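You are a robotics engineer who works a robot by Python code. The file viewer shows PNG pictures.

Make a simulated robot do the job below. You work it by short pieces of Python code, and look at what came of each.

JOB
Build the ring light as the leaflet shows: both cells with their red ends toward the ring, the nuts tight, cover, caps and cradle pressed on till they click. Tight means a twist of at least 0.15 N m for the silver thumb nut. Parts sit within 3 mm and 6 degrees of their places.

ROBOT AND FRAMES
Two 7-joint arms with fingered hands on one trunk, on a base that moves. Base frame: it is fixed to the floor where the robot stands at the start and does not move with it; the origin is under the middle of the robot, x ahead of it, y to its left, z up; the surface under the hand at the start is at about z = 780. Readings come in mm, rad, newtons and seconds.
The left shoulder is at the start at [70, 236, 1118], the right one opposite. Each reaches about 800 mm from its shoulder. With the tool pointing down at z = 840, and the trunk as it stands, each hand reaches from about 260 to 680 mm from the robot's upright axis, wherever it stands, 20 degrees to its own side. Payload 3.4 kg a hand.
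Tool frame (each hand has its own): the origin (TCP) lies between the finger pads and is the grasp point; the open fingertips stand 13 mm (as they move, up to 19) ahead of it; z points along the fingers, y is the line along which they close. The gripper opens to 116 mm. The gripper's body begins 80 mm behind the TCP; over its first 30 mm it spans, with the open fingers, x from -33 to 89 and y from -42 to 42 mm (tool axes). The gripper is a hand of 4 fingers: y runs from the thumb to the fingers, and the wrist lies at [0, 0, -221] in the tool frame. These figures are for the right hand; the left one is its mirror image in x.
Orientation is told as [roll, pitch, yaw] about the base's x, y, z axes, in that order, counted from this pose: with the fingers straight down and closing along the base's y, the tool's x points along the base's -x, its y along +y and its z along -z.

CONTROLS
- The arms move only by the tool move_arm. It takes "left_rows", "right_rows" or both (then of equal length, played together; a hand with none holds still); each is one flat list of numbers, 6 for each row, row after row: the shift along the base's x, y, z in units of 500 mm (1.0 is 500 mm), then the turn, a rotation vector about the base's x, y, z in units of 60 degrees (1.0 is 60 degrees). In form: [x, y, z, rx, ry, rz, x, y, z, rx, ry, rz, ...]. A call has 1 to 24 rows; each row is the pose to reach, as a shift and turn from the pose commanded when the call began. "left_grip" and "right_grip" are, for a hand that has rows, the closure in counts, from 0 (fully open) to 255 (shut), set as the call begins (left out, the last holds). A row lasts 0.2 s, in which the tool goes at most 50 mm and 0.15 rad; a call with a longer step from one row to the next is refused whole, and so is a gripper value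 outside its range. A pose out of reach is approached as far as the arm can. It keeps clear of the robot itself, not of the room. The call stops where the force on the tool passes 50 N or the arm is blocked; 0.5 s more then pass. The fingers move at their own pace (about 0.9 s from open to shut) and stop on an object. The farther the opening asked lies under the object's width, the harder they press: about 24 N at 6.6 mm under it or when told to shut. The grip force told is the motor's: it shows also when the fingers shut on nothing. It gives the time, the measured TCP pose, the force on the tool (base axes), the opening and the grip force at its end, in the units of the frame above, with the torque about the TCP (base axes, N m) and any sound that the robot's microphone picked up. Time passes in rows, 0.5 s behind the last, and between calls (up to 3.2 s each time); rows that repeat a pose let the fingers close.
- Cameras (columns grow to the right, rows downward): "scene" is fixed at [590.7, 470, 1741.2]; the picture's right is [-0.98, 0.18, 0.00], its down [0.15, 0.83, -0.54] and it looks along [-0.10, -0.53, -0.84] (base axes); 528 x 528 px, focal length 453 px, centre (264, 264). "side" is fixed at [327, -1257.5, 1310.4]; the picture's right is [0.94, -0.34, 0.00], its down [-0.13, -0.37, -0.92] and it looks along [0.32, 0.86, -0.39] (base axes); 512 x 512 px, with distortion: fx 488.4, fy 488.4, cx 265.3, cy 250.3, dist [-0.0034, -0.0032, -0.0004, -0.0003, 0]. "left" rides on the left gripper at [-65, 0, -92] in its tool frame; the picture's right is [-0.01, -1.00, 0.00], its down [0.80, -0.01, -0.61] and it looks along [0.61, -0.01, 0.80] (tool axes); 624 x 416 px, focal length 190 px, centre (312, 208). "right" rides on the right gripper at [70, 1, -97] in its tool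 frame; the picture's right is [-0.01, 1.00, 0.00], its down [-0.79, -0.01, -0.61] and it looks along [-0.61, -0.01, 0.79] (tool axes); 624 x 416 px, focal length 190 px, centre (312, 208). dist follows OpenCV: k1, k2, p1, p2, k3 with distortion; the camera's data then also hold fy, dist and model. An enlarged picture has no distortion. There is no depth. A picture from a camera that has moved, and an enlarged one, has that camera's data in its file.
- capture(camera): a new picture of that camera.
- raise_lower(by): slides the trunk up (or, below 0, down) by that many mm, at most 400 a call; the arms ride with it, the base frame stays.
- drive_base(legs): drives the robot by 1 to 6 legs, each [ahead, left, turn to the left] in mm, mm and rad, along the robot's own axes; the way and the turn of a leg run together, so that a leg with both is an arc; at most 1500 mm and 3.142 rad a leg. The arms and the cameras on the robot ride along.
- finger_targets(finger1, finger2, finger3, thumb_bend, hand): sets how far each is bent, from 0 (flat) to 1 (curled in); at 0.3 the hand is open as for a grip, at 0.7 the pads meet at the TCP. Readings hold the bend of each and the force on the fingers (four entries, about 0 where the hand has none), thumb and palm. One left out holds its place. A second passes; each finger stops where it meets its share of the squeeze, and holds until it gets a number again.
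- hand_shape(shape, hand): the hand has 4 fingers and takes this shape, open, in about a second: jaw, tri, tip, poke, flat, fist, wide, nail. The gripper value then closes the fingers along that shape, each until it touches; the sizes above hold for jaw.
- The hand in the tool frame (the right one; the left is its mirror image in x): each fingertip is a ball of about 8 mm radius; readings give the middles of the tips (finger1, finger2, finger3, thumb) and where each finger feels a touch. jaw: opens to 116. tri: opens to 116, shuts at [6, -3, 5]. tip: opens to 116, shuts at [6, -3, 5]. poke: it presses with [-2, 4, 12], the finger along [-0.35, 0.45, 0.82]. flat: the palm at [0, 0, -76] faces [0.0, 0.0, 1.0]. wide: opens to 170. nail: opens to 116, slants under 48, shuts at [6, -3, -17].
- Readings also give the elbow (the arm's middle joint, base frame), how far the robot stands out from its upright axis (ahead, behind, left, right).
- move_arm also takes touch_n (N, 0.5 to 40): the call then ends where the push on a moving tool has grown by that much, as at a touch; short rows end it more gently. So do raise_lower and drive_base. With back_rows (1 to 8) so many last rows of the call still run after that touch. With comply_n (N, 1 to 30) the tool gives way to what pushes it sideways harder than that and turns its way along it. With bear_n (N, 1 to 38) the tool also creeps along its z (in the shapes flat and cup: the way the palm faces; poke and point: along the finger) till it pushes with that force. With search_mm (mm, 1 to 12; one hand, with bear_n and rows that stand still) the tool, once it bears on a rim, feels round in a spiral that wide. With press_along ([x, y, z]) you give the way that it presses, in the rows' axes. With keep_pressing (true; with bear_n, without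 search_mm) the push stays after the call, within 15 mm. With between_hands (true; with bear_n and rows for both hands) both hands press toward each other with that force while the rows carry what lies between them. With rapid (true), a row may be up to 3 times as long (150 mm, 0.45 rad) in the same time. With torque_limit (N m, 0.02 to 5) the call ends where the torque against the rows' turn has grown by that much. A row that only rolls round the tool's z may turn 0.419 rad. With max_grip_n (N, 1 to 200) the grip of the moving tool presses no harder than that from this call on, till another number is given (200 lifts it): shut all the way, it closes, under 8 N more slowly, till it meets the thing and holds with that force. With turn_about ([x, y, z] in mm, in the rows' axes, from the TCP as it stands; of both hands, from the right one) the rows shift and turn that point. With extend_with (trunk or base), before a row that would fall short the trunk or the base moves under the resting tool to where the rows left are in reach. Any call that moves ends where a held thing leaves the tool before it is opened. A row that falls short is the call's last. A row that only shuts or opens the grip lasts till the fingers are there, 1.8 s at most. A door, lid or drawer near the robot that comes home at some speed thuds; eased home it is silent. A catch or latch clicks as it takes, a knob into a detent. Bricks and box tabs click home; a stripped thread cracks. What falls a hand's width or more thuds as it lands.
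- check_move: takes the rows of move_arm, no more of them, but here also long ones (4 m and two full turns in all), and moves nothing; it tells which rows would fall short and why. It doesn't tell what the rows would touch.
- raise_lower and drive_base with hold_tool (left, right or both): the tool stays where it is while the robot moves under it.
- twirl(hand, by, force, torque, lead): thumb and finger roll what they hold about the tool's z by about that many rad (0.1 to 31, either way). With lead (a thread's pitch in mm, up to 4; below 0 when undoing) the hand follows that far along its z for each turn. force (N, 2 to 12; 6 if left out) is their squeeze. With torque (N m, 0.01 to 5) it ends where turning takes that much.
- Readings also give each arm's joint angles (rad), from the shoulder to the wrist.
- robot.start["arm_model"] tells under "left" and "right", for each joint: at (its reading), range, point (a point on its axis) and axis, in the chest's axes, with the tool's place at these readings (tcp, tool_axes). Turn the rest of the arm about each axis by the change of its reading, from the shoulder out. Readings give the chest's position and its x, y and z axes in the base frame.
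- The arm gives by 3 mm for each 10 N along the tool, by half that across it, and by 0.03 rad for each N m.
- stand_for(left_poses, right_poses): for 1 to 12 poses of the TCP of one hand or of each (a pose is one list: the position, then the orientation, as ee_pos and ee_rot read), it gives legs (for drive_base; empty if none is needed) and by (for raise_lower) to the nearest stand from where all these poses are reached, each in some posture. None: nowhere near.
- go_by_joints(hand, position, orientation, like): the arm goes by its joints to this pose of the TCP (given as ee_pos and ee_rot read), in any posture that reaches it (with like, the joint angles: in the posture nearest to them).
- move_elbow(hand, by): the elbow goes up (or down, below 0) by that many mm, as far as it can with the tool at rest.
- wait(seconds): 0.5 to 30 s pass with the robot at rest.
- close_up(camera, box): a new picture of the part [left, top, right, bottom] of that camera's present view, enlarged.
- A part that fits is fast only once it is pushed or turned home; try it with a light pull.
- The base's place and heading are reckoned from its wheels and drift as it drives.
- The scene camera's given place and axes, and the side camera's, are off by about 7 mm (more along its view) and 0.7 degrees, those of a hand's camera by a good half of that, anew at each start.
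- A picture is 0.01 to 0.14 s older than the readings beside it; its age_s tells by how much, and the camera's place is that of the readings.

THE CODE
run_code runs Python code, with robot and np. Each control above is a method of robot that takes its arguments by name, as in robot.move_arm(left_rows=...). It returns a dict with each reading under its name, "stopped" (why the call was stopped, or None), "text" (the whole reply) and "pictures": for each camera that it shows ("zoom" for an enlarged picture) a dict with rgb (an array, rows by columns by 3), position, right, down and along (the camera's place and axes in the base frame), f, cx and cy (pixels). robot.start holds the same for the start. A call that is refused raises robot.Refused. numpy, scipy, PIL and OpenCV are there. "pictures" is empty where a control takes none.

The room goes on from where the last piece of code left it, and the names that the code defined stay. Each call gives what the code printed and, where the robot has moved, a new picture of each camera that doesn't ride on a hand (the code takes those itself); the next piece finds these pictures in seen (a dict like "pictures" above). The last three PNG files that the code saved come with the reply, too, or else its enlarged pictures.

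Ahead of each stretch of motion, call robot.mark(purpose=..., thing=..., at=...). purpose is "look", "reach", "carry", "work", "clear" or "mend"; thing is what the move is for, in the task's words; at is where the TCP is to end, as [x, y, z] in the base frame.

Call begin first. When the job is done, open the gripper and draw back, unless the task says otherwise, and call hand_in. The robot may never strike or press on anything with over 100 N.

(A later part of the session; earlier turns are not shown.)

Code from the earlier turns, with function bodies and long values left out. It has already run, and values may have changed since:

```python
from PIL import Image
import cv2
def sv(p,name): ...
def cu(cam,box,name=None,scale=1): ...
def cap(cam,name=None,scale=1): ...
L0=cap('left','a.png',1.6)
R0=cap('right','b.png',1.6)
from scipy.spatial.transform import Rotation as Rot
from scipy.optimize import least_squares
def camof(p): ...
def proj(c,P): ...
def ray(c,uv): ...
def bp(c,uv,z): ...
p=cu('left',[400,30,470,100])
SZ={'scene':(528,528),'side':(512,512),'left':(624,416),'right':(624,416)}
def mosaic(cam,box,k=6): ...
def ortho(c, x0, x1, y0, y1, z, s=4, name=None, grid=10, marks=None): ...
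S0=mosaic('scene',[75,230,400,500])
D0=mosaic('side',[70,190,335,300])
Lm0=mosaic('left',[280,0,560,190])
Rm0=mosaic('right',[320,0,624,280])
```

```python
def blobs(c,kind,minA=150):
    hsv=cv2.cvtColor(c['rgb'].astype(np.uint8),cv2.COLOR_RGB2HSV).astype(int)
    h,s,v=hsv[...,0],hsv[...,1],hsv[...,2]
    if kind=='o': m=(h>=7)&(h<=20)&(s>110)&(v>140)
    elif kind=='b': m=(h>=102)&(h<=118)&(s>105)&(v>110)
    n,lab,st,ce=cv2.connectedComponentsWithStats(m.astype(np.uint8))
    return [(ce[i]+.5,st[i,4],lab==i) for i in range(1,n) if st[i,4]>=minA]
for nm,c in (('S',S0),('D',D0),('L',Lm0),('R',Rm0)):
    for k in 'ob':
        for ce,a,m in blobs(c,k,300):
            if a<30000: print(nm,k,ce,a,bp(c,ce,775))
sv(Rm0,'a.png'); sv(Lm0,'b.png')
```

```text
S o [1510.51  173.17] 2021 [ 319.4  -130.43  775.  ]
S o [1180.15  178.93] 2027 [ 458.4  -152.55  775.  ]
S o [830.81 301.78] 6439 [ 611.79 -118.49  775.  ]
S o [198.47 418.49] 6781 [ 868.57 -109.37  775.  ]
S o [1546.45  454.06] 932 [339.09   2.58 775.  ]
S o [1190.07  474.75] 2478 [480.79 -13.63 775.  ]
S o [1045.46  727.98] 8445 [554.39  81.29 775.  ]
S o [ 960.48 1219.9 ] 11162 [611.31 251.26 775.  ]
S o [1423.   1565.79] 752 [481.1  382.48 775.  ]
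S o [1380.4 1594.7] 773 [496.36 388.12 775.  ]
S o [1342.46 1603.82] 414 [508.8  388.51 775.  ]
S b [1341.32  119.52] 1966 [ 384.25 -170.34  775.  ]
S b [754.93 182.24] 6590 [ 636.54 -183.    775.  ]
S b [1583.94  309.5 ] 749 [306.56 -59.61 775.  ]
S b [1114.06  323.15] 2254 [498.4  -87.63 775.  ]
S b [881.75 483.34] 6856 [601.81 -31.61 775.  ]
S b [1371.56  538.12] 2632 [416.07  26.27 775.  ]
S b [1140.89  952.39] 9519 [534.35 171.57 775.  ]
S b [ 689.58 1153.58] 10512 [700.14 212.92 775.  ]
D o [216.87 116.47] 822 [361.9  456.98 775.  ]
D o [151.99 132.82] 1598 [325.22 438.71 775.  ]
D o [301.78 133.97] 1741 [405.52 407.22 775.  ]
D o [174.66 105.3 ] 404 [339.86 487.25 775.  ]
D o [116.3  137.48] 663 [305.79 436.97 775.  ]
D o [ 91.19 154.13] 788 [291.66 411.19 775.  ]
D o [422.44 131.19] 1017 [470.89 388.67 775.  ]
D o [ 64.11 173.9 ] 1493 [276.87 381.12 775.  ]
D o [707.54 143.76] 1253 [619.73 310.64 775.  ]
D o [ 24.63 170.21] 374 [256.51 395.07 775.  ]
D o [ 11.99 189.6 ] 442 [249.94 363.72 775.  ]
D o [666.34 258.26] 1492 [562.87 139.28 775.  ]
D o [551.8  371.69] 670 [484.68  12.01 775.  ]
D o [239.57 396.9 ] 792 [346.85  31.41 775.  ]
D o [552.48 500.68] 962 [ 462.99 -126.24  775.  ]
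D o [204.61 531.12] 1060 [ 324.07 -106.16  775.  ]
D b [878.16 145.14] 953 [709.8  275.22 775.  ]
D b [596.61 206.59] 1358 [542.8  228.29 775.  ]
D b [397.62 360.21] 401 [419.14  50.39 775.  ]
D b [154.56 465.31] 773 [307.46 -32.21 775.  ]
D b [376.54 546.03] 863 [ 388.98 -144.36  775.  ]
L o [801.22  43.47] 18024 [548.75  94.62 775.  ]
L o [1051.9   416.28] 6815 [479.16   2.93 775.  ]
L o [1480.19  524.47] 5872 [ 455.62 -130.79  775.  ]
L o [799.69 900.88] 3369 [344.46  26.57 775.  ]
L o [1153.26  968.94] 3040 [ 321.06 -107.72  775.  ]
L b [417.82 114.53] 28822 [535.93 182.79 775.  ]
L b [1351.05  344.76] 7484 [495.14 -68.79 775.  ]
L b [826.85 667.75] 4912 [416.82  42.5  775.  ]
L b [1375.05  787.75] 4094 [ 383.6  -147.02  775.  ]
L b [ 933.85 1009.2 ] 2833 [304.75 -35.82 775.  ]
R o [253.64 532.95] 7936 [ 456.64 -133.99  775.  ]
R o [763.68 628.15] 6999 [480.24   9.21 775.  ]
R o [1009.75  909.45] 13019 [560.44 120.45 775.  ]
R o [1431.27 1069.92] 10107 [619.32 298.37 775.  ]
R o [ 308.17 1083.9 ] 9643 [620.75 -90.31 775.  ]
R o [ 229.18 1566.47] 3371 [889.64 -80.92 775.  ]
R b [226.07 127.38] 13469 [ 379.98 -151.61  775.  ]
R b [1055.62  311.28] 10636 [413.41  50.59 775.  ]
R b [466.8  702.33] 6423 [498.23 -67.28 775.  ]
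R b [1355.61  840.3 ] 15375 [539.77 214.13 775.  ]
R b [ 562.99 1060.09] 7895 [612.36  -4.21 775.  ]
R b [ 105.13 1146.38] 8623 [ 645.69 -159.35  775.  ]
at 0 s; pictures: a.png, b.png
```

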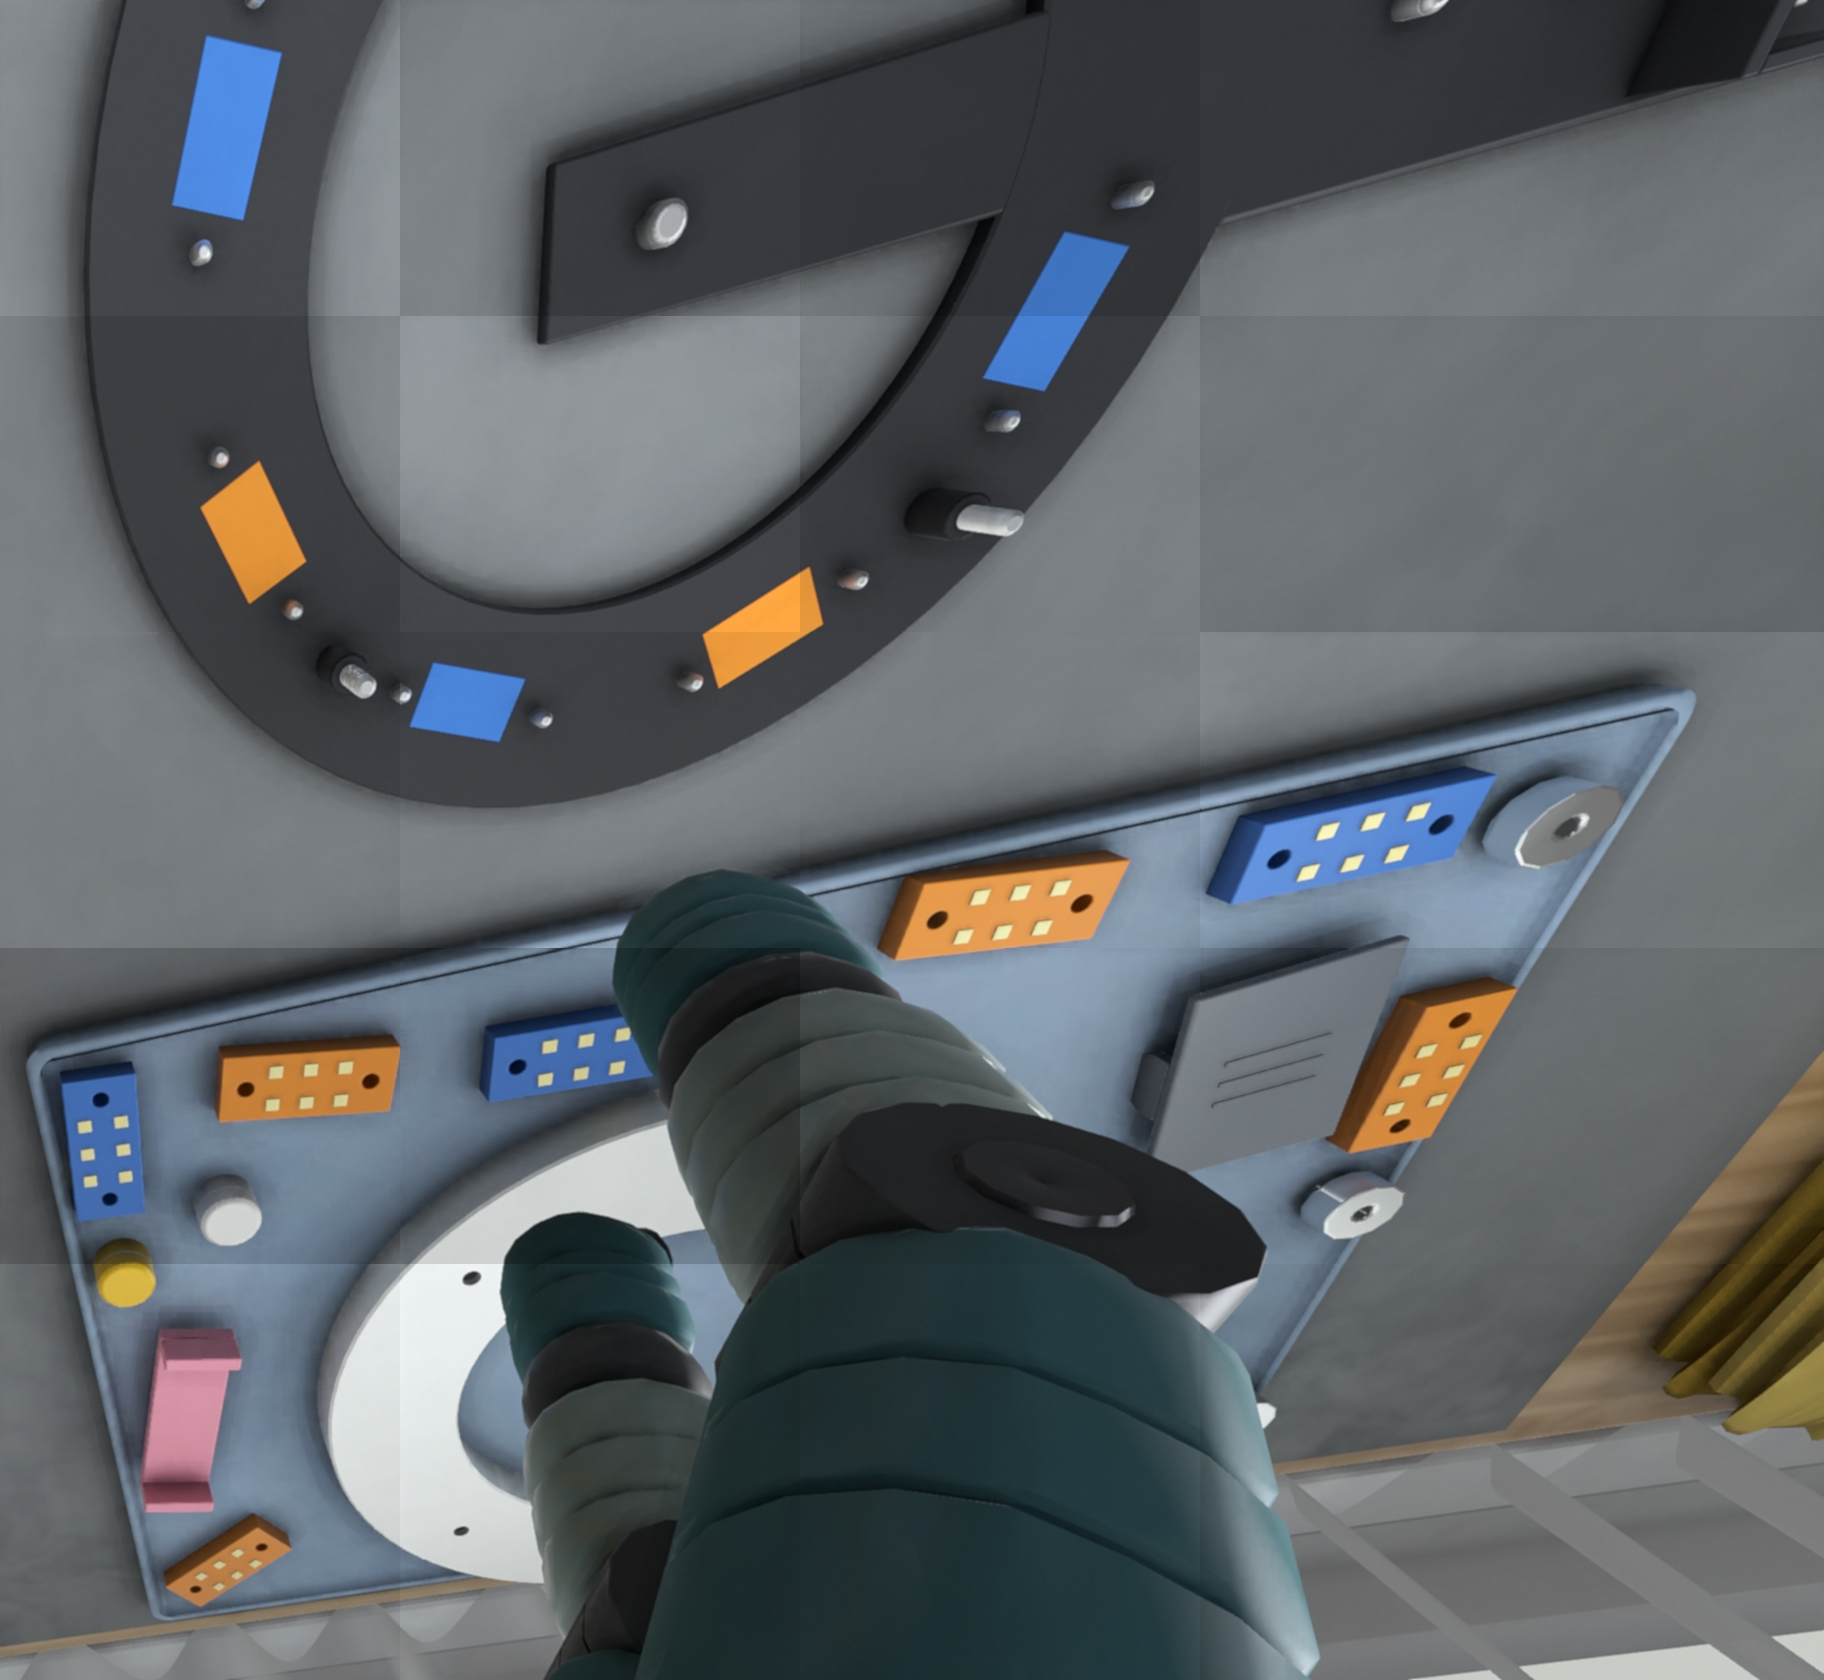

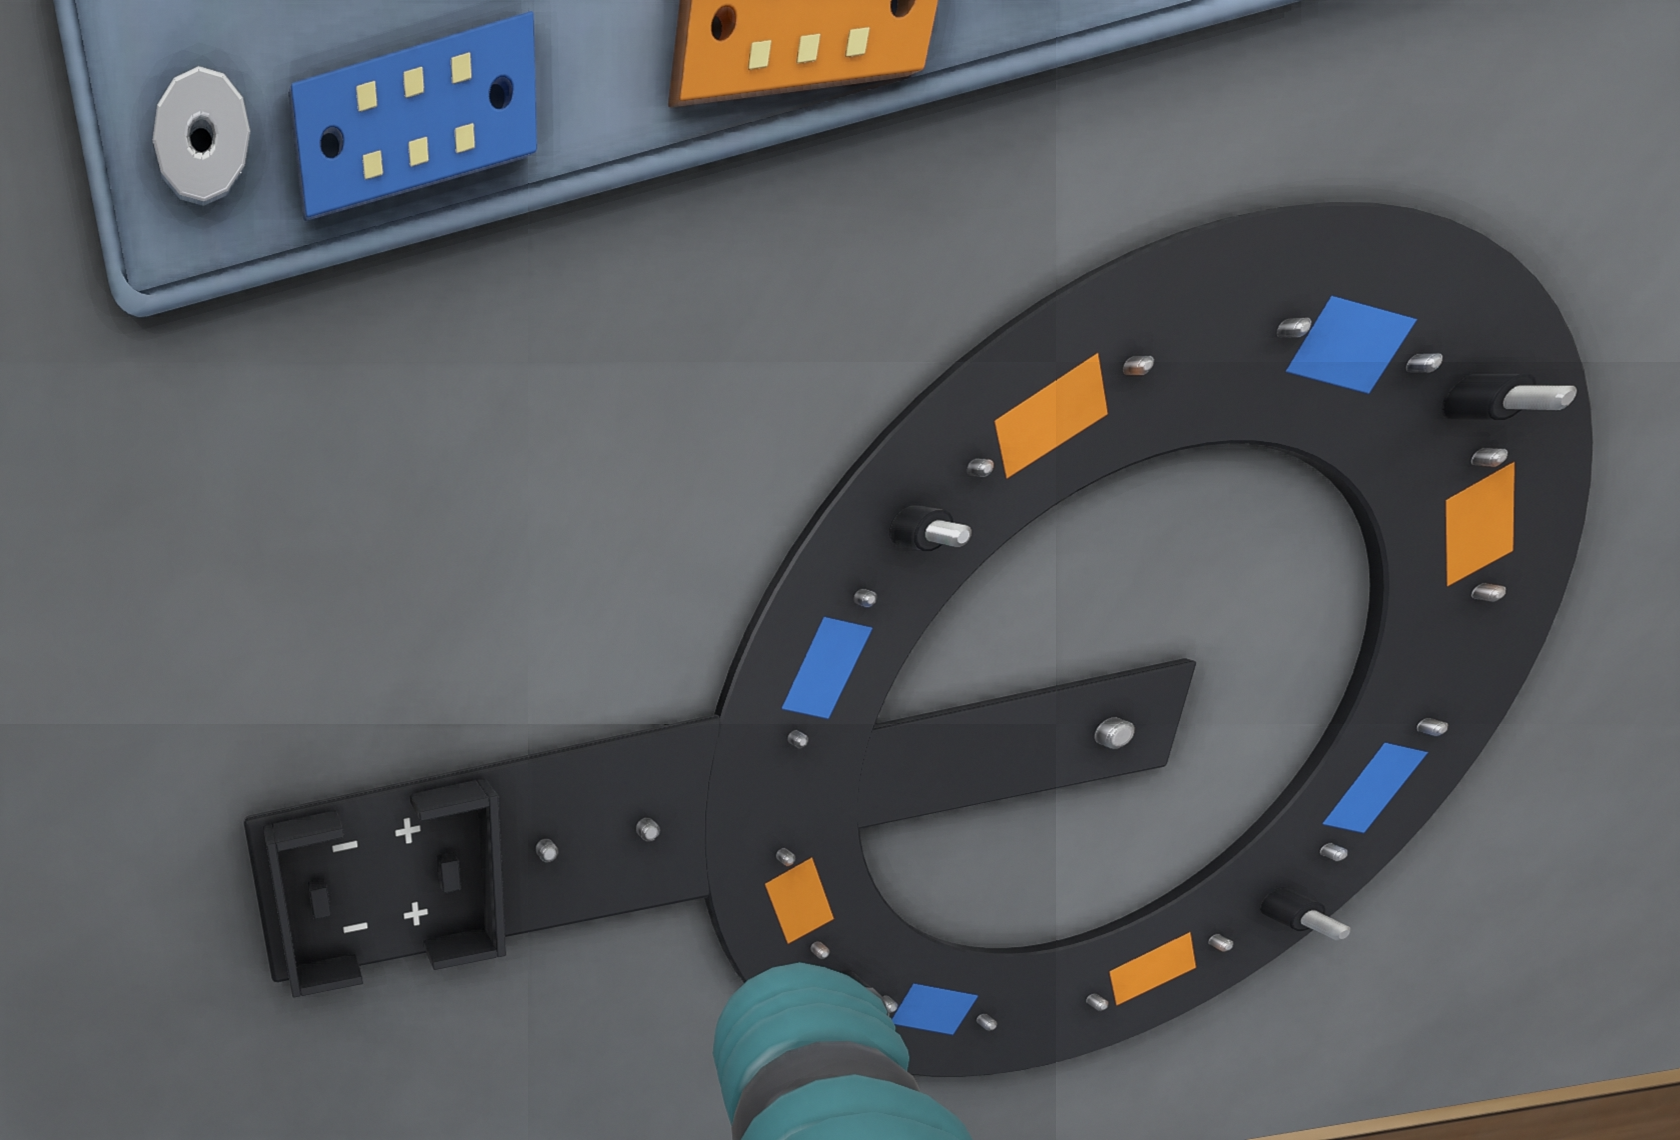

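```python
def pcent(c,m,z):
    v,u=np.nonzero(m); uv=np.stack([u+.5,v+.5],-1); P=bp(c,uv,z)
    w=np.abs((P-c['position'])@c['along'])**3
    return proj(c,(P*w[:,None]).sum(0)/w.sum())
def leds(c,minA=15):
    hsv=cv2.cvtColor(c['rgb'].astype(np.uint8),cv2.COLOR_RGB2HSV).astype(int)
    h,s,v=hsv[...,0],hsv[...,1],hsv[...,2]
    m=(h>=20)&(h<=40)&(s>30)&(s<125)&(v>170)
    m=cv2.morphologyEx(m.astype(np.uint8),cv2.MORPH_OPEN,np.ones((3,3),np.uint8))
    n,lab,st,ce=cv2.connectedComponentsWithStats(m)
    return [(ce[i]+.5,st[i,4]) for i in range(1,n) if st[i,4]>=minA]
for nm,c in (('S',S0),('D',D0),('L',Lm0),('R',Rm0)):
    ll=leds(c); print(nm,len(ll)); print([(tuple(np.round(bp(c,u,785)[:2]).astype(int).tolist()),int(a)) for u,a in ll if a<1500][:80])
sv(S0,'a.png')
```

```text
S 55
[((626, -187), 71), ((638, -185), 72), ((648, -183), 69), ((625, -175), 72), ((636, -173), 72), ((647, -171), 70), ((606, -126), 90), ((618, -125), 87), ((606, -115), 90), ((618, -114), 89), ((605, -104), 86), ((617, -103), 92), ((871, -116), 88), ((862, -109), 88), ((879, -107), 91), ((854, -102), 92), ((870, -100), 91), ((862, -92), 90), ((598, -39), 91), ((610, -37), 89), ((596, -29), 89), ((312, 27), 56), ((608, -26), 89), ((319, 27), 27), ((594, -17), 88), ((297, 59), 992), ((319, 35), 32), ((606, -15), 89), ((262, 78), 28), ((550, 72), 121), ((562, 74), 120), ((549, 84), 116), ((561, 85), 125), ((547, 95), 122), ((559, 96), 124), ((531, 162), 117), ((543, 164), 123), ((529, 172), 120), ((541, 175), 124), ((526, 183), 124), ((538, 186), 128), ((698, 202), 138), ((709, 207), 142), ((693, 213), 140), ((705, 217), 139), ((689, 223), 146), ((602, 244), 162), ((701, 228), 149), ((612, 247), 152), ((623, 250), 161), ((598, 256), 159), ((609, 259), 161), ((620, 262), 158)]
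D 18
[((467, 609), 465), ((494, 612), 140), ((571, 596), 97), ((535, 582), 487), ((499, 593), 24), ((509, 592), 16), ((513, 584), 18), ((488, 572), 75), ((502, 568), 20), ((564, 127), 18), ((551, 126), 15), ((565, 116), 18), ((622, -70), 20), ((610, -71), 15), ((704, -112), 48), ((611, -82), 15), ((623, -92), 18), ((611, -93), 23)]
L 9
[((548, 86), 484), ((546, 96), 479), ((545, 107), 471), ((542, 175), 438), ((540, 186), 434), ((538, 196), 430), ((531, 173), 406), ((528, 183), 403), ((526, 194), 391)]
R 42
[((528, 214), 206), ((531, 203), 214), ((534, 192), 205), ((541, 217), 196), ((543, 206), 197), ((546, 195), 191), ((550, 123), 213), ((551, 111), 214), ((553, 100), 210), ((562, 124), 203), ((564, 113), 195), ((565, 101), 196), ((598, 7), 132), ((600, -5), 135), ((603, 289), 161), ((602, -16), 134), ((607, 277), 163), ((609, -82), 150), ((610, 9), 124), ((610, -94), 156), ((614, 292), 154), ((611, -105), 149), ((612, -2), 121), ((614, -14), 125), ((618, 280), 147), ((622, -82), 142), ((625, 295), 138), ((622, -93), 141), ((623, -105), 142), ((629, 283), 134), ((629, -156), 114), ((631, -168), 112), ((641, -154), 108), ((643, -167), 108), ((652, -153), 98), ((654, -165), 99), ((866, -82), 49), ((875, -90), 48), ((874, -72), 47), ((884, -97), 40), ((883, -80), 44), ((892, -87), 42)]
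at 0 s; pictures: a.png
```

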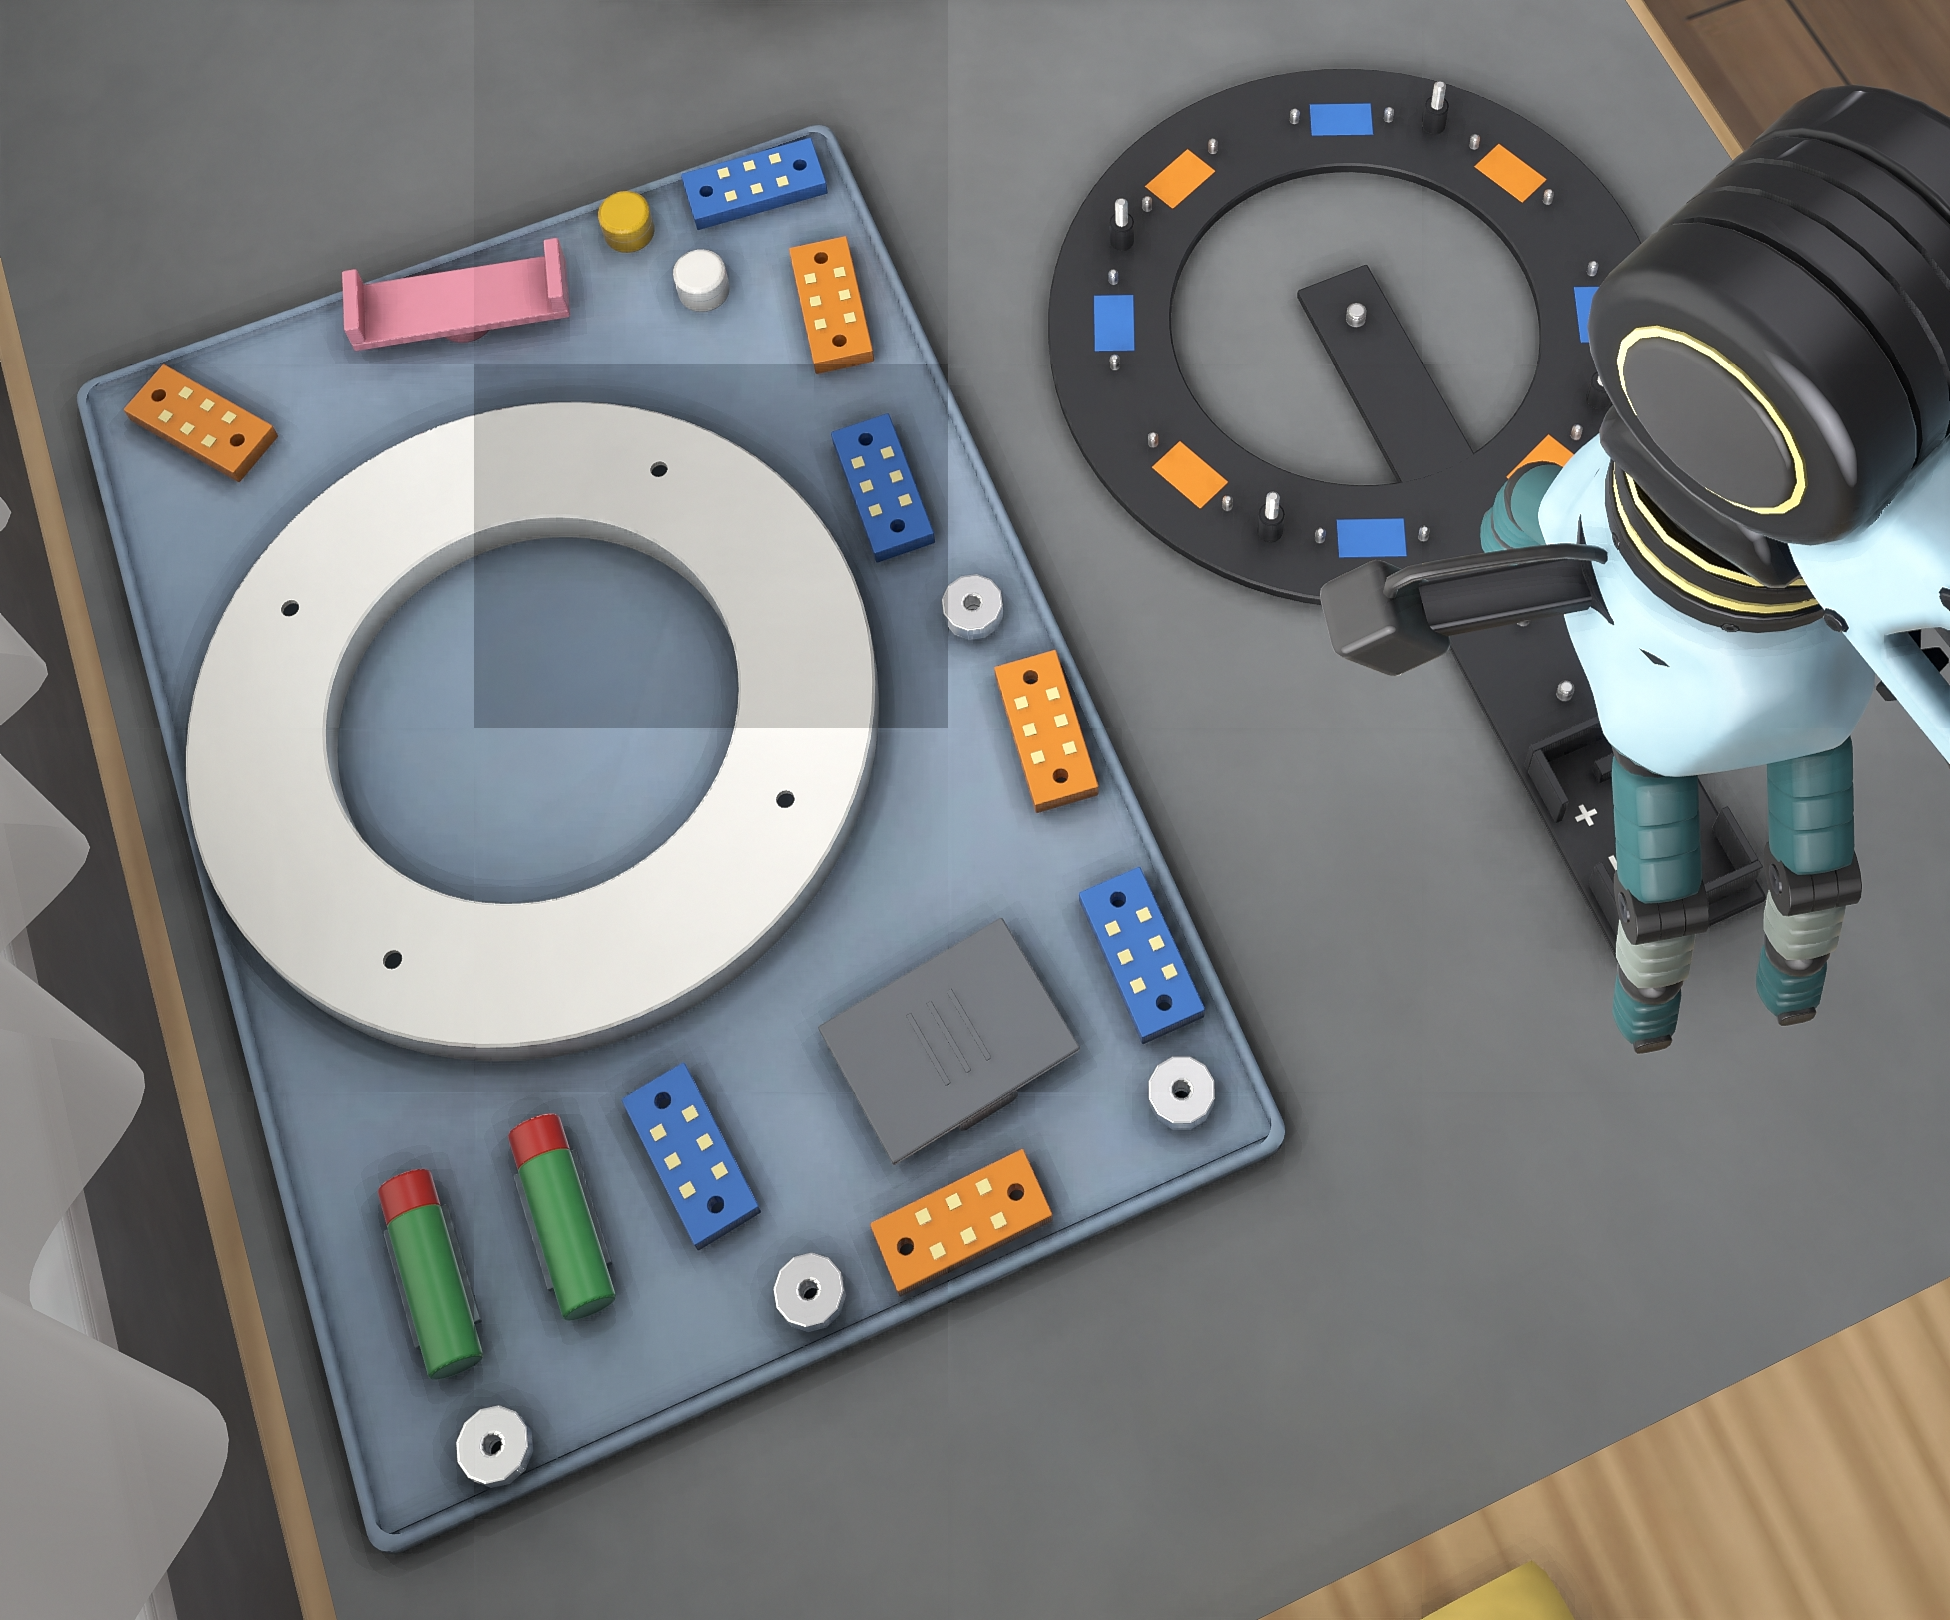

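```python
def cor(c,d):
    # d: 3 shift, 3 rotvec (base axes)
    R=Rot.from_rotvec(d[3:6]).as_matrix(); o=dict(c)
    o['position']=c['position']+d[:3]
    for k in('right','down','along'): o[k]=R@c[k]
    return o
def localblob(c,uv,rad,z=None,dark=False):
    im=c['rgb'].astype(float); u,v=int(uv[0]),int(uv[1])
    u0,v0=max(u-rad,0),max(v-rad,0); sub=im[v0:v+rad+1,u0:u+rad+1]
    col=np.median(im[v-1:v+2,u-1:u+2].reshape(-1,3),0)
    d=np.linalg.norm(sub-col,axis=-1); bg=np.median(np.concatenate([d[0],d[-1],d[:,0],d[:,-1]]))
    m=(d<bg*0.5).astype(np.uint8); n,lab=cv2.connectedComponents(m); mm=lab==lab[v-v0,u-u0]
    full=np.zeros(im.shape[:2],bool); full[v0:v0+sub.shape[0],u0:u0+sub.shape[1]]=mm
    return pcent(c,full,780 if z is None else z), int(mm.sum())
cams0={'S':S0,'D':D0,'L':Lm0,'R':Rm0}
man={ # patches
'pb0':{'S':(1371,538),'D':(400,360),'L':(827,668),'R':(1055,311)},
'po1':{'S':(1190,475),'D':(552,371),'L':(1052,416),'R':(750,650)},
'pb2':{'S':(1114,323),'L':(1351,345),'R':(467,702)},
'po3':{'S':(1180,179),'D':(552,500),'L':(1480,524),'R':(253,533)},
'pb4':{'S':(1341,119),'D':(376,546),'L':(1375,788),'R':(226,127)},
'po5':{'S':(1510,173),'D':(204,531),'L':(1153,969)},
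'pb6':{'L':(934,1009),'D':(154,463)},
'po7':{'L':(800,901),'D':(239,397)},
'h0':{'S':(785,799),'D':(849,207)},'h1':{'S':(392,959),'D':(1090,154)},
'h2':{'S':(290,608),'D':(1245,233),'R':(461,1531)},'h3':{'S':(659,469),'D':(992,294),'R':(472,1278)}}
obs=[]
for k,d in man.items():
    for cn,uv in d.items():
        rad=(110 if cn in'LR' else 50) if k[0]=='p' else 16
        q,a=localblob(cams0[cn],uv,rad); obs.append((k,cn,q)); print(k,cn,uv,q,a)
def ba(obs,zgroups=None):
    ids=sorted({o[0] for o in obs}); cn=list(cams0)
    x0=np.zeros(24+3*len(ids))
    for i,k in enumerate(ids):
        o=[o for o in obs if o[0]==k][0]; x0[24+3*i:27+3*i]=bp(cams0[o[1]],o[2],780)
    def res(x):
        cs={n:cor(cams0[n],x[6*j:6*j+6]) for j,n in enumerate(cn)}; P=x[24:].reshape(-1,3); r=[]
        for k,n,q in obs: r+=list((proj(cs[n],P[ids.index(k)])-q)/0.6)
        for j,n in enumerate(cn):
            s=(5,0.008) if n in'SD' else (2.3,0.0045)
            r+=list(x[6*j:6*j+3]/s[0])+list(x[6*j+3:6*j+6]/s[1])
        for g in zgroups:
            zz=np.array([P[i,2] for i,k in enumerate(ids) if k.startswith(g)])
            if len(zz): r+=list((zz-zz.mean())/0.1)
        return np.array(r)
    s=least_squares(res,x0,loss='soft_l1',f_scale=2,x_scale='jac')
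    x=s.x; return {n:x[6*j:6*j+6] for j,n in enumerate(cn)},dict(zip(ids,x[24:].reshape(-1,3))),res(x)[:2*len(obs)].reshape(-1,2)*.6
dc,P,r=ba(obs,['p','h'])
cs={n:cor(cams0[n],dc[n]) for n in cams0}
for it in range(2):
    obs2=list(obs); LS=[u for u,a in leds(S0) if 60<a<200]; PS=[bp(cs['S'],u,P['pb0'][2]+7) for u in LS]
    for i,(u,Q) in enumerate(zip(LS,PS)):
        oo=[]
        for n in 'LRD':
            for u2,a in leds(cams0[n]):
                if np.linalg.norm(bp(cs[n],u2,Q[2])-Q)<4.5 and n!='D': oo.append(('l%02d'%i,n,u2))
        if oo: obs2+=[('l%02d'%i,'S',u)]+oo
    dc,P,r=ba(obs2,['p','h','l']); cs={n:cor(cams0[n],dc[n]) for n in cams0}
print({n:(d[:3],np.degrees(d[3:])) for n,d in dc.items()}); print(len(obs2),np.abs(r).mean(),np.abs(r).max())
for k,v in P.items():
    if k[0]!='l' or k[-1]=='0': print(k,v)
```

```text
pb0 S (1371, 538) [1371.35  537.81] 2525
pb0 D (400, 360) [400.85 359.59] 718
pb0 L (827, 668) [826.26 669.25] 4847
pb0 R (1055, 311) [1054.05  314.38] 10467
po1 S (1190, 475) [1189.81  474.61] 2457
po1 D (552, 371) [552.5  371.43] 741
po1 L (1052, 416) [1051.01  417.68] 6821
po1 R (750, 650) [762.75 629.38] 6922
pb2 S (1114, 323) [1113.97  322.89] 2199
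pb2 L (1351, 345) [1350.73  345.88] 7374
pb2 R (467, 702) [466.88 703.04] 6153
po3 S (1180, 179) [1180.12  178.71] 2013
po3 D (552, 500) [552.46 500.43] 1013
po3 L (1480, 524) [1479.75  526.12] 5913
po3 R (253, 533) [254.04 534.61] 7908
pb4 S (1341, 119) [1341.04  119.53] 1912
pb4 D (376, 546) [377.55 545.82] 1133
pb4 L (1375, 788) [1374.17  788.94] 3949
pb4 R (226, 127) [225.51 131.05] 12985
po5 S (1510, 173) [1510.18  172.95] 1998
po5 D (204, 531) [205.38 530.78] 1053
po5 L (1153, 969) [1152.63  969.69] 2986
pb6 L (934, 1009) [ 933.93 1009.55] 2741
pb6 D (154, 463) [155.37 465.52] 848
po7 L (800, 901) [799.76 901.78] 3403
po7 D (239, 397) [240.2  396.59] 814
h0 S (785, 799) [785.17 799.3 ] 251
h0 D (849, 207) [849.52 207.11] 43
h1 S (392, 959) [392.49 959.71] 276
h1 D (1090, 154) [1090.68  154.23] 35
h2 S (290, 608) [289.99 608.28] 216
h2 D (1245, 233) [1245.43  233.09] 45
h2 R (461, 1531) [ 461.45 1531.38] 98
h3 S (659, 469) [658.86 469.24] 195
h3 D (992, 294) [993.06 294.46] 55
h3 R (472, 1278) [ 471.82 1278.46] 181
{'S': (array([-1.26,  1.3 , -4.24]), array([ 0.17, -0.11, -0.26])), 'D': (array([-5.14,  1.22,  2.17]), array([ 0.08,  0.39, -0.29])), 'L': (array([-0.5 ,  0.57, 12.19]), array([-0.36, -0.05,  0.52])), 'R': (array([ 1.86, -1.13, -7.53]), array([ 0.13, -0.13, -0.08]))}
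66 0.08989857841028034 0.645041475479502
h0 [650.3 108.9 804. ]
h1 [790.5  141.64 804.  ]
h2 [823.08   1.45 803.98]
h3 [682.88 -31.28 803.98]
l00 [ 623.39 -171.47  795.47]
l30 [531.5  170.86 795.46]
pb0 [417.38  38.01 784.29]
pb2 [497.79 -74.44 784.28]
pb4 [ 385.34 -154.9   784.3 ]
pb6 [305.12 -42.44 784.3 ]
po1 [480.84  -1.56 784.27]
po3 [ 458.19 -137.98  784.28]
po5 [ 321.6  -115.5   784.27]
po7 [344.52  21.07 784.27]
at 0 s; pictures: none, as the robot has not moved
```

```python
R_DOWN=np.diag([-1.,1,-1])
def toolR(rpy): return Rot.from_euler('xyz',rpy).as_matrix()@R_DOWN
st=robot.start
def tipsW(r,h): return np.array(r[h+'_ee_pos'])+np.array(r[h+'_fingertips'])@toolR(r[h+'_ee_rot']).T
def draw(c,pts=(),circles=(),lines=(),box=None,scale=1,name=None):
    im=c['rgb'].astype(np.uint8)
    if box is None: box=(0,0,im.shape[1],im.shape[0])
    l,t,r,b=[int(v) for v in box]; l=max(l,0); t=max(t,0); im=cv2.resize(im[t:b,l:r],None,fx=scale,fy=scale,interpolation=cv2.INTER_CUBIC).copy()
    def px(P): 
        q=(proj(c,P)-[l,t])*scale-.5; return np.round(q*16).astype(np.int32)
    for P in pts: cv2.circle(im,tuple(px(P).tolist()),24,(255,0,0),-1,cv2.LINE_AA,4)
    for P,rad in circles:
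        rr=rad*c['f']/((P-c['position'])@c['along'])*scale; cv2.circle(im,tuple(px(P).tolist()),int(rr*16),(255,0,0),1,cv2.LINE_AA,4)
    for L in lines: cv2.polylines(im,[px(np.array(L))],False,(255,0,0),1,cv2.LINE_AA,4)
    if name: Image.fromarray(im).save(name)
    return im
def side_by(ims,name):
    H=max(i.shape[0] for i in ims); Image.fromarray(np.hstack([np.pad(i,((0,H-i.shape[0]),(0,6),(0,0))) for i in ims])).save(name)
a=cor(mosaic('scene',[215,130,303,218]),dc['S']); b=cor(mosaic('scene',[320,330,408,418]),dc['S']); c_=cor(mosaic('side',[130,125,215,210]),dc['D'])
TA,TB,TC=a,b,c_
side_by([draw(a,circles=[(t,8) for t in tipsW(st,'right')]),draw(b,circles=[(t,8) for t in tipsW(st,'left')]),draw(c_,circles=[(t,8) for t in tipsW(st,'right')])],'a.png')
Lf=cor(mosaic('left',[130,130,480,340],4),dc['L']); Rf=cor(mosaic('right',[100,120,560,360],4),dc['R'])
draw(Lf,circles=[(t,8) for t in tipsW(st,'left')],name='b.png',scale=.8);draw(Rf,circles=[(t,8) for t in tipsW(st,'right')],name='c.png',scale=.7);
```

```text
at 0 s; pictures: a.png, b.png, c.png
```

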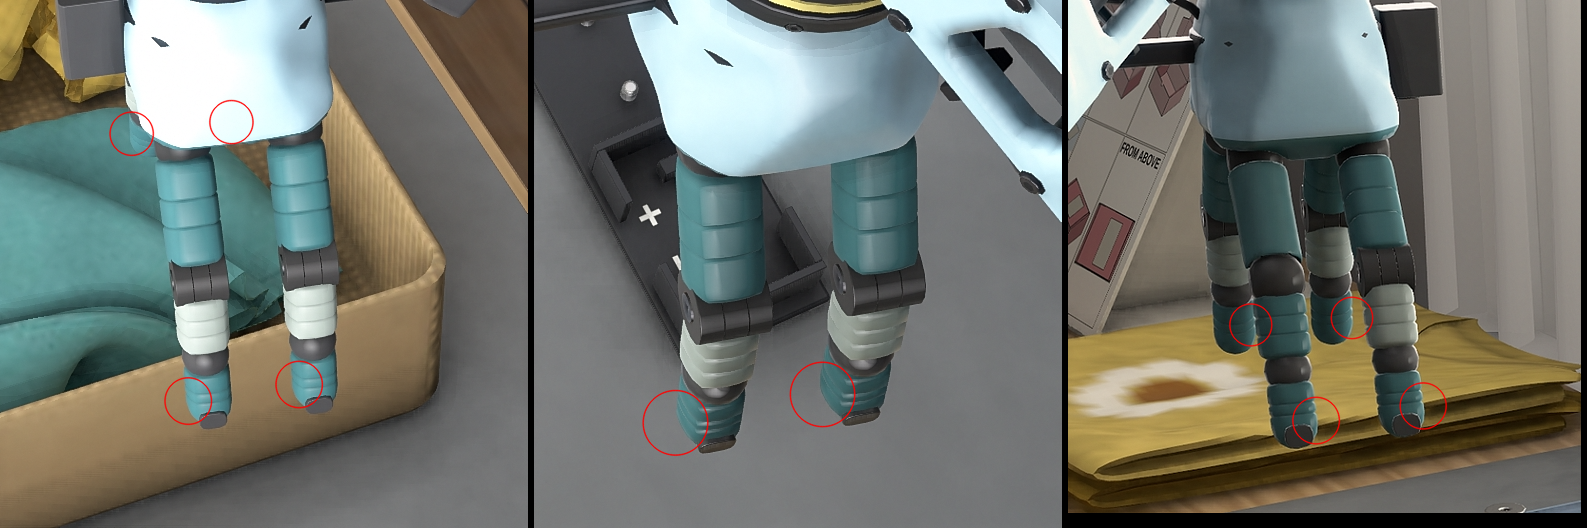

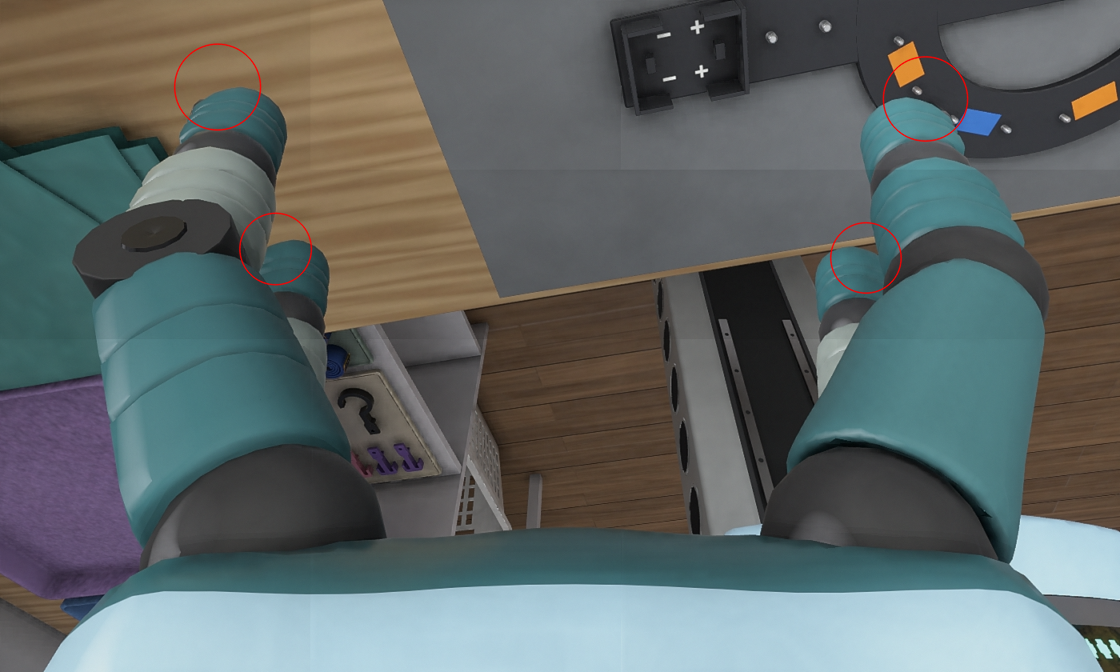

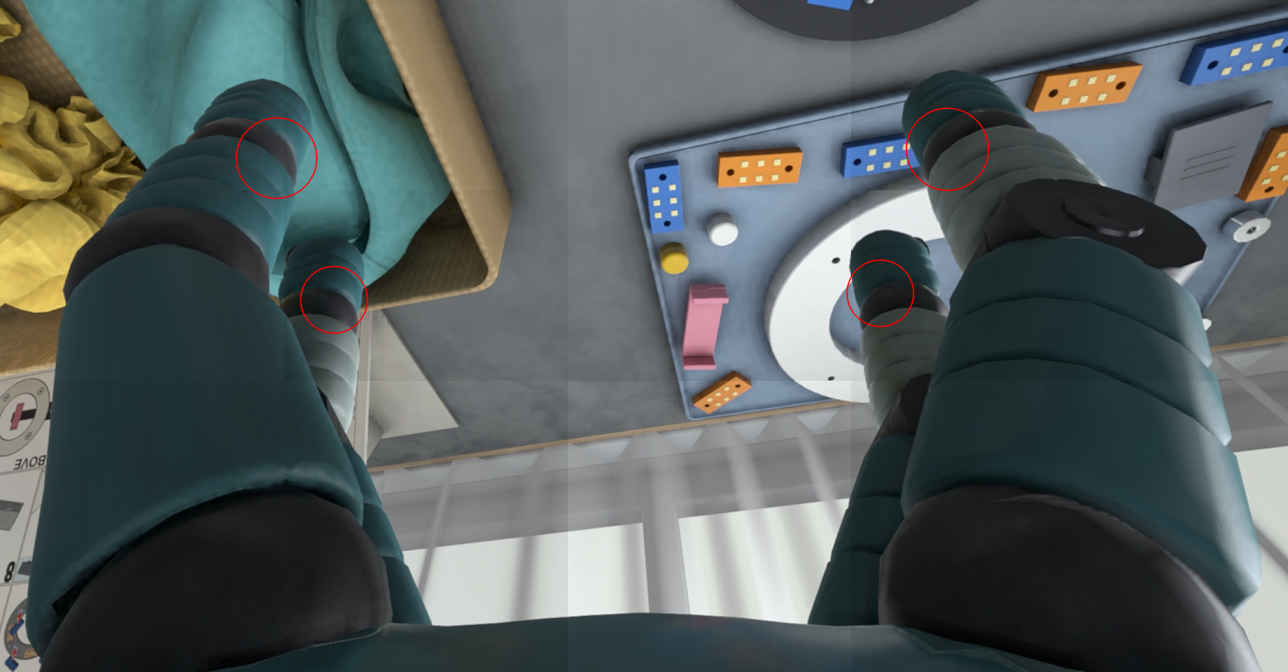

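```python
def conv(cfrom,uv,cto): return (np.array(uv,float)-[cfrom['cx'],cfrom['cy']])/cfrom['f']*cto['f']+[cto['cx'],cto['cy']]
tR=tipsW(st,'right'); tL=tipsW(st,'left')
def near(c,uv,T): return T[np.argmin(np.linalg.norm(proj(c,T)-uv,axis=1))]
fobs=[]
for c,n,T,uvs,s in ((TA,'S',tR,[(209,402),(315,388)],1),(TB,'S',tL,[(177,418),(318,391)],1),(TC,'D',tR,[(225,424),(332,413),(167,331),(263,323)],1),
   (Lf,'L',tL,[(236,130),(294,275),(910,140),(852,282)],.8),(Rf,'R',tR,[(258,124),(322,272),(958,115),(893,266)],.7)):
    for uv in uvs:
        uv=np.array(uv)/s; fobs.append((n,near(c,uv,T),conv(c,uv,cams0[n])))
def ba(obs,zgroups=None):
    ids=sorted({o[0] for o in obs}); cn=list(cams0)
    x0=np.zeros(24+3*len(ids))
    for i,k in enumerate(ids):
        o=[o for o in obs if o[0]==k][0]; x0[24+3*i:27+3*i]=bp(cams0[o[1]],o[2],780)
    def res(x,show=False):
        cs={n:cor(cams0[n],x[6*j:6*j+6]) for j,n in enumerate(cn)}; P=x[24:].reshape(-1,3); r=[]
        for k,n,q in obs: r+=list((proj(cs[n],P[ids.index(k)])-q)/0.3)
        for n,T,q in fobs:
            e=(proj(cs[n],T)-q)*((T-cs[n]['position'])@cs[n]['along'])/cs[n]['f']; r+=list(e/1.0)
            if show: print(n,e)
        for j,n in enumerate(cn):
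            s=(7,0.01) if n in'SD' else (5,0.006)
            r+=list(x[6*j:6*j+3]/s[0])+list(x[6*j+3:6*j+6]/s[1])
        for g in zgroups:
            zz=np.array([P[i,2] for i,k in enumerate(ids) if k.startswith(g)])
            if len(zz): r+=list((zz-zz.mean())/0.1)
        return np.array(r)
    s=least_squares(res,x0,x_scale='jac')
    x=s.x; return {n:x[6*j:6*j+6] for j,n in enumerate(cn)},dict(zip(ids,x[24:].reshape(-1,3))),res(x,True)[:2*len(obs)].reshape(-1,2)*.3
dc,P,r=ba(obs2,['p','h','l']); cs={n:cor(cams0[n],dc[n]) for n in cams0}
print({n:(d[:3],np.degrees(d[3:])) for n,d in dc.items()}); print(len(obs2),np.abs(r).mean(),np.abs(r).max())
for k,v in P.items():
    if k[0]!='l' or k[-1]=='0': print(k,v)
```

```text
S [ 0.1 -0.7]
S [ 1.72 -1.67]
S [-0.69 -0.12]
S [ 0.69 -0.54]
D [0.87 0.88]
D [ 1.09 -0.44]
D [-1.43 -0.3 ]
D [0.74 0.04]
L [-0.06 -0.66]
L [-1.23  0.13]
L [-0.19 -0.88]
L [0.69 0.12]
R [ 1.24 -0.37]
R [0.99 0.54]
R [ 0.39 -0.94]
R [-0.96  0.  ]
{'S': (array([ 7.04,  1.04, -3.86]), array([ 0.14, -0.15, -0.41])), 'D': (array([-0.38,  3.02,  2.78]), array([ 0.1 ,  0.38, -0.44])), 'L': (array([ 7.78,  0.64, 13.23]), array([-0.38, -0.09,  0.38])), 'R': (array([ 9.27, -1.1 , -6.56]), array([ 0.21, -0.14, -0.23]))}
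66 0.07536208938841989 0.6222928059851256
h0 [658.34 108.48 805.6 ]
h1 [798.47 140.8  805.61]
h2 [830.69   0.63 805.57]
h3 [690.54 -31.7  805.55]
l00 [ 630.7  -171.61  797.  ]
l30 [539.82 170.7  796.98]
pb0 [425.51  38.29 785.84]
pb2 [505.54 -74.33 785.81]
pb4 [ 393.02 -154.41  785.84]
pb6 [313.18 -41.77 785.88]
po1 [488.8   -1.43 785.81]
po3 [ 465.81 -137.71  785.82]
po5 [ 329.43 -114.83  785.77]
po7 [352.69  21.56 785.78]
at 0 s; pictures: none, as the robot has not moved
```

```python
def tri(lst):
    A=np.zeros((3,3)); b=np.zeros(3)
    for c,uv in lst:
        d=ray(c,uv); M=np.eye(3)-np.outer(d,d); A+=M; b+=M@c['position']
    X=np.linalg.solve(A,b); return X,[float(np.round(np.linalg.norm(np.cross(ray(c,uv),X-c['position'])),2)) for c,uv in lst]
S,D,L,R=cs['S'],cs['D'],cs['L'],cs['R']
def crop(c,box,scale,step=20):
    im=draw(c,box=box,scale=scale); l,t,r,b=box
    for u in range((l//step+1)*step,r,step):
        x=int((u-l)*scale); cv2.line(im,(x,0),(x,6),(255,255,0),1); cv2.putText(im,str(u),(x-12,17),0,.35,(255,255,0),1)
    for v in range((t//step+1)*step,b,step):
        y=int((v-t)*scale); cv2.line(im,(0,y),(6,y),(255,255,0),1); cv2.putText(im,str(v),(8,y+4),0,.35,(255,255,0),1)
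    return im
Image.fromarray(crop(D,(490,120,880,330),4)).save('a.png')
Image.fromarray(crop(D,(760,270,1150,450),4)).save('b.png')
Image.fromarray(crop(R,(1180,660,1720,940),3)).save('c.png')
print('board corner',tri([(L,(292,87)),(R,(1495,775))]), tri([(L,(534,12)),(R,(1267,903))]))
print('nut',tri([(L,(201,134)),(R,(1571,825)),(S,(1181,1089)),(D,(570,169))]))
print('stud',tri([(L,(962,536)),(R,(1012,522)),(S,(1272,497)),(D,(481,298))]))
print('rim',tri([(L,(133,299)),(R,(1686,699)),(S,(1276,1137)),(D,(512,185))]))
```

```text
board corner (array([537.56, 213.22, 792.46]), [10.65, 10.65]) (array([558.47, 160.05, 804.18]), [0.86, 0.86])
nut (array([538.58, 233.28, 800.73]), [0.33, 0.63, 0.42, 0.08])
stud (array([463.33,  27.99, 814.6 ]), [0.15, 0.42, 0.31, 0.2])
rim (array([509.28, 251.1 , 789.58]), [1.04, 0.94, 0.89, 0.45])
at 0 s; pictures: a.png, b.png, c.png
```

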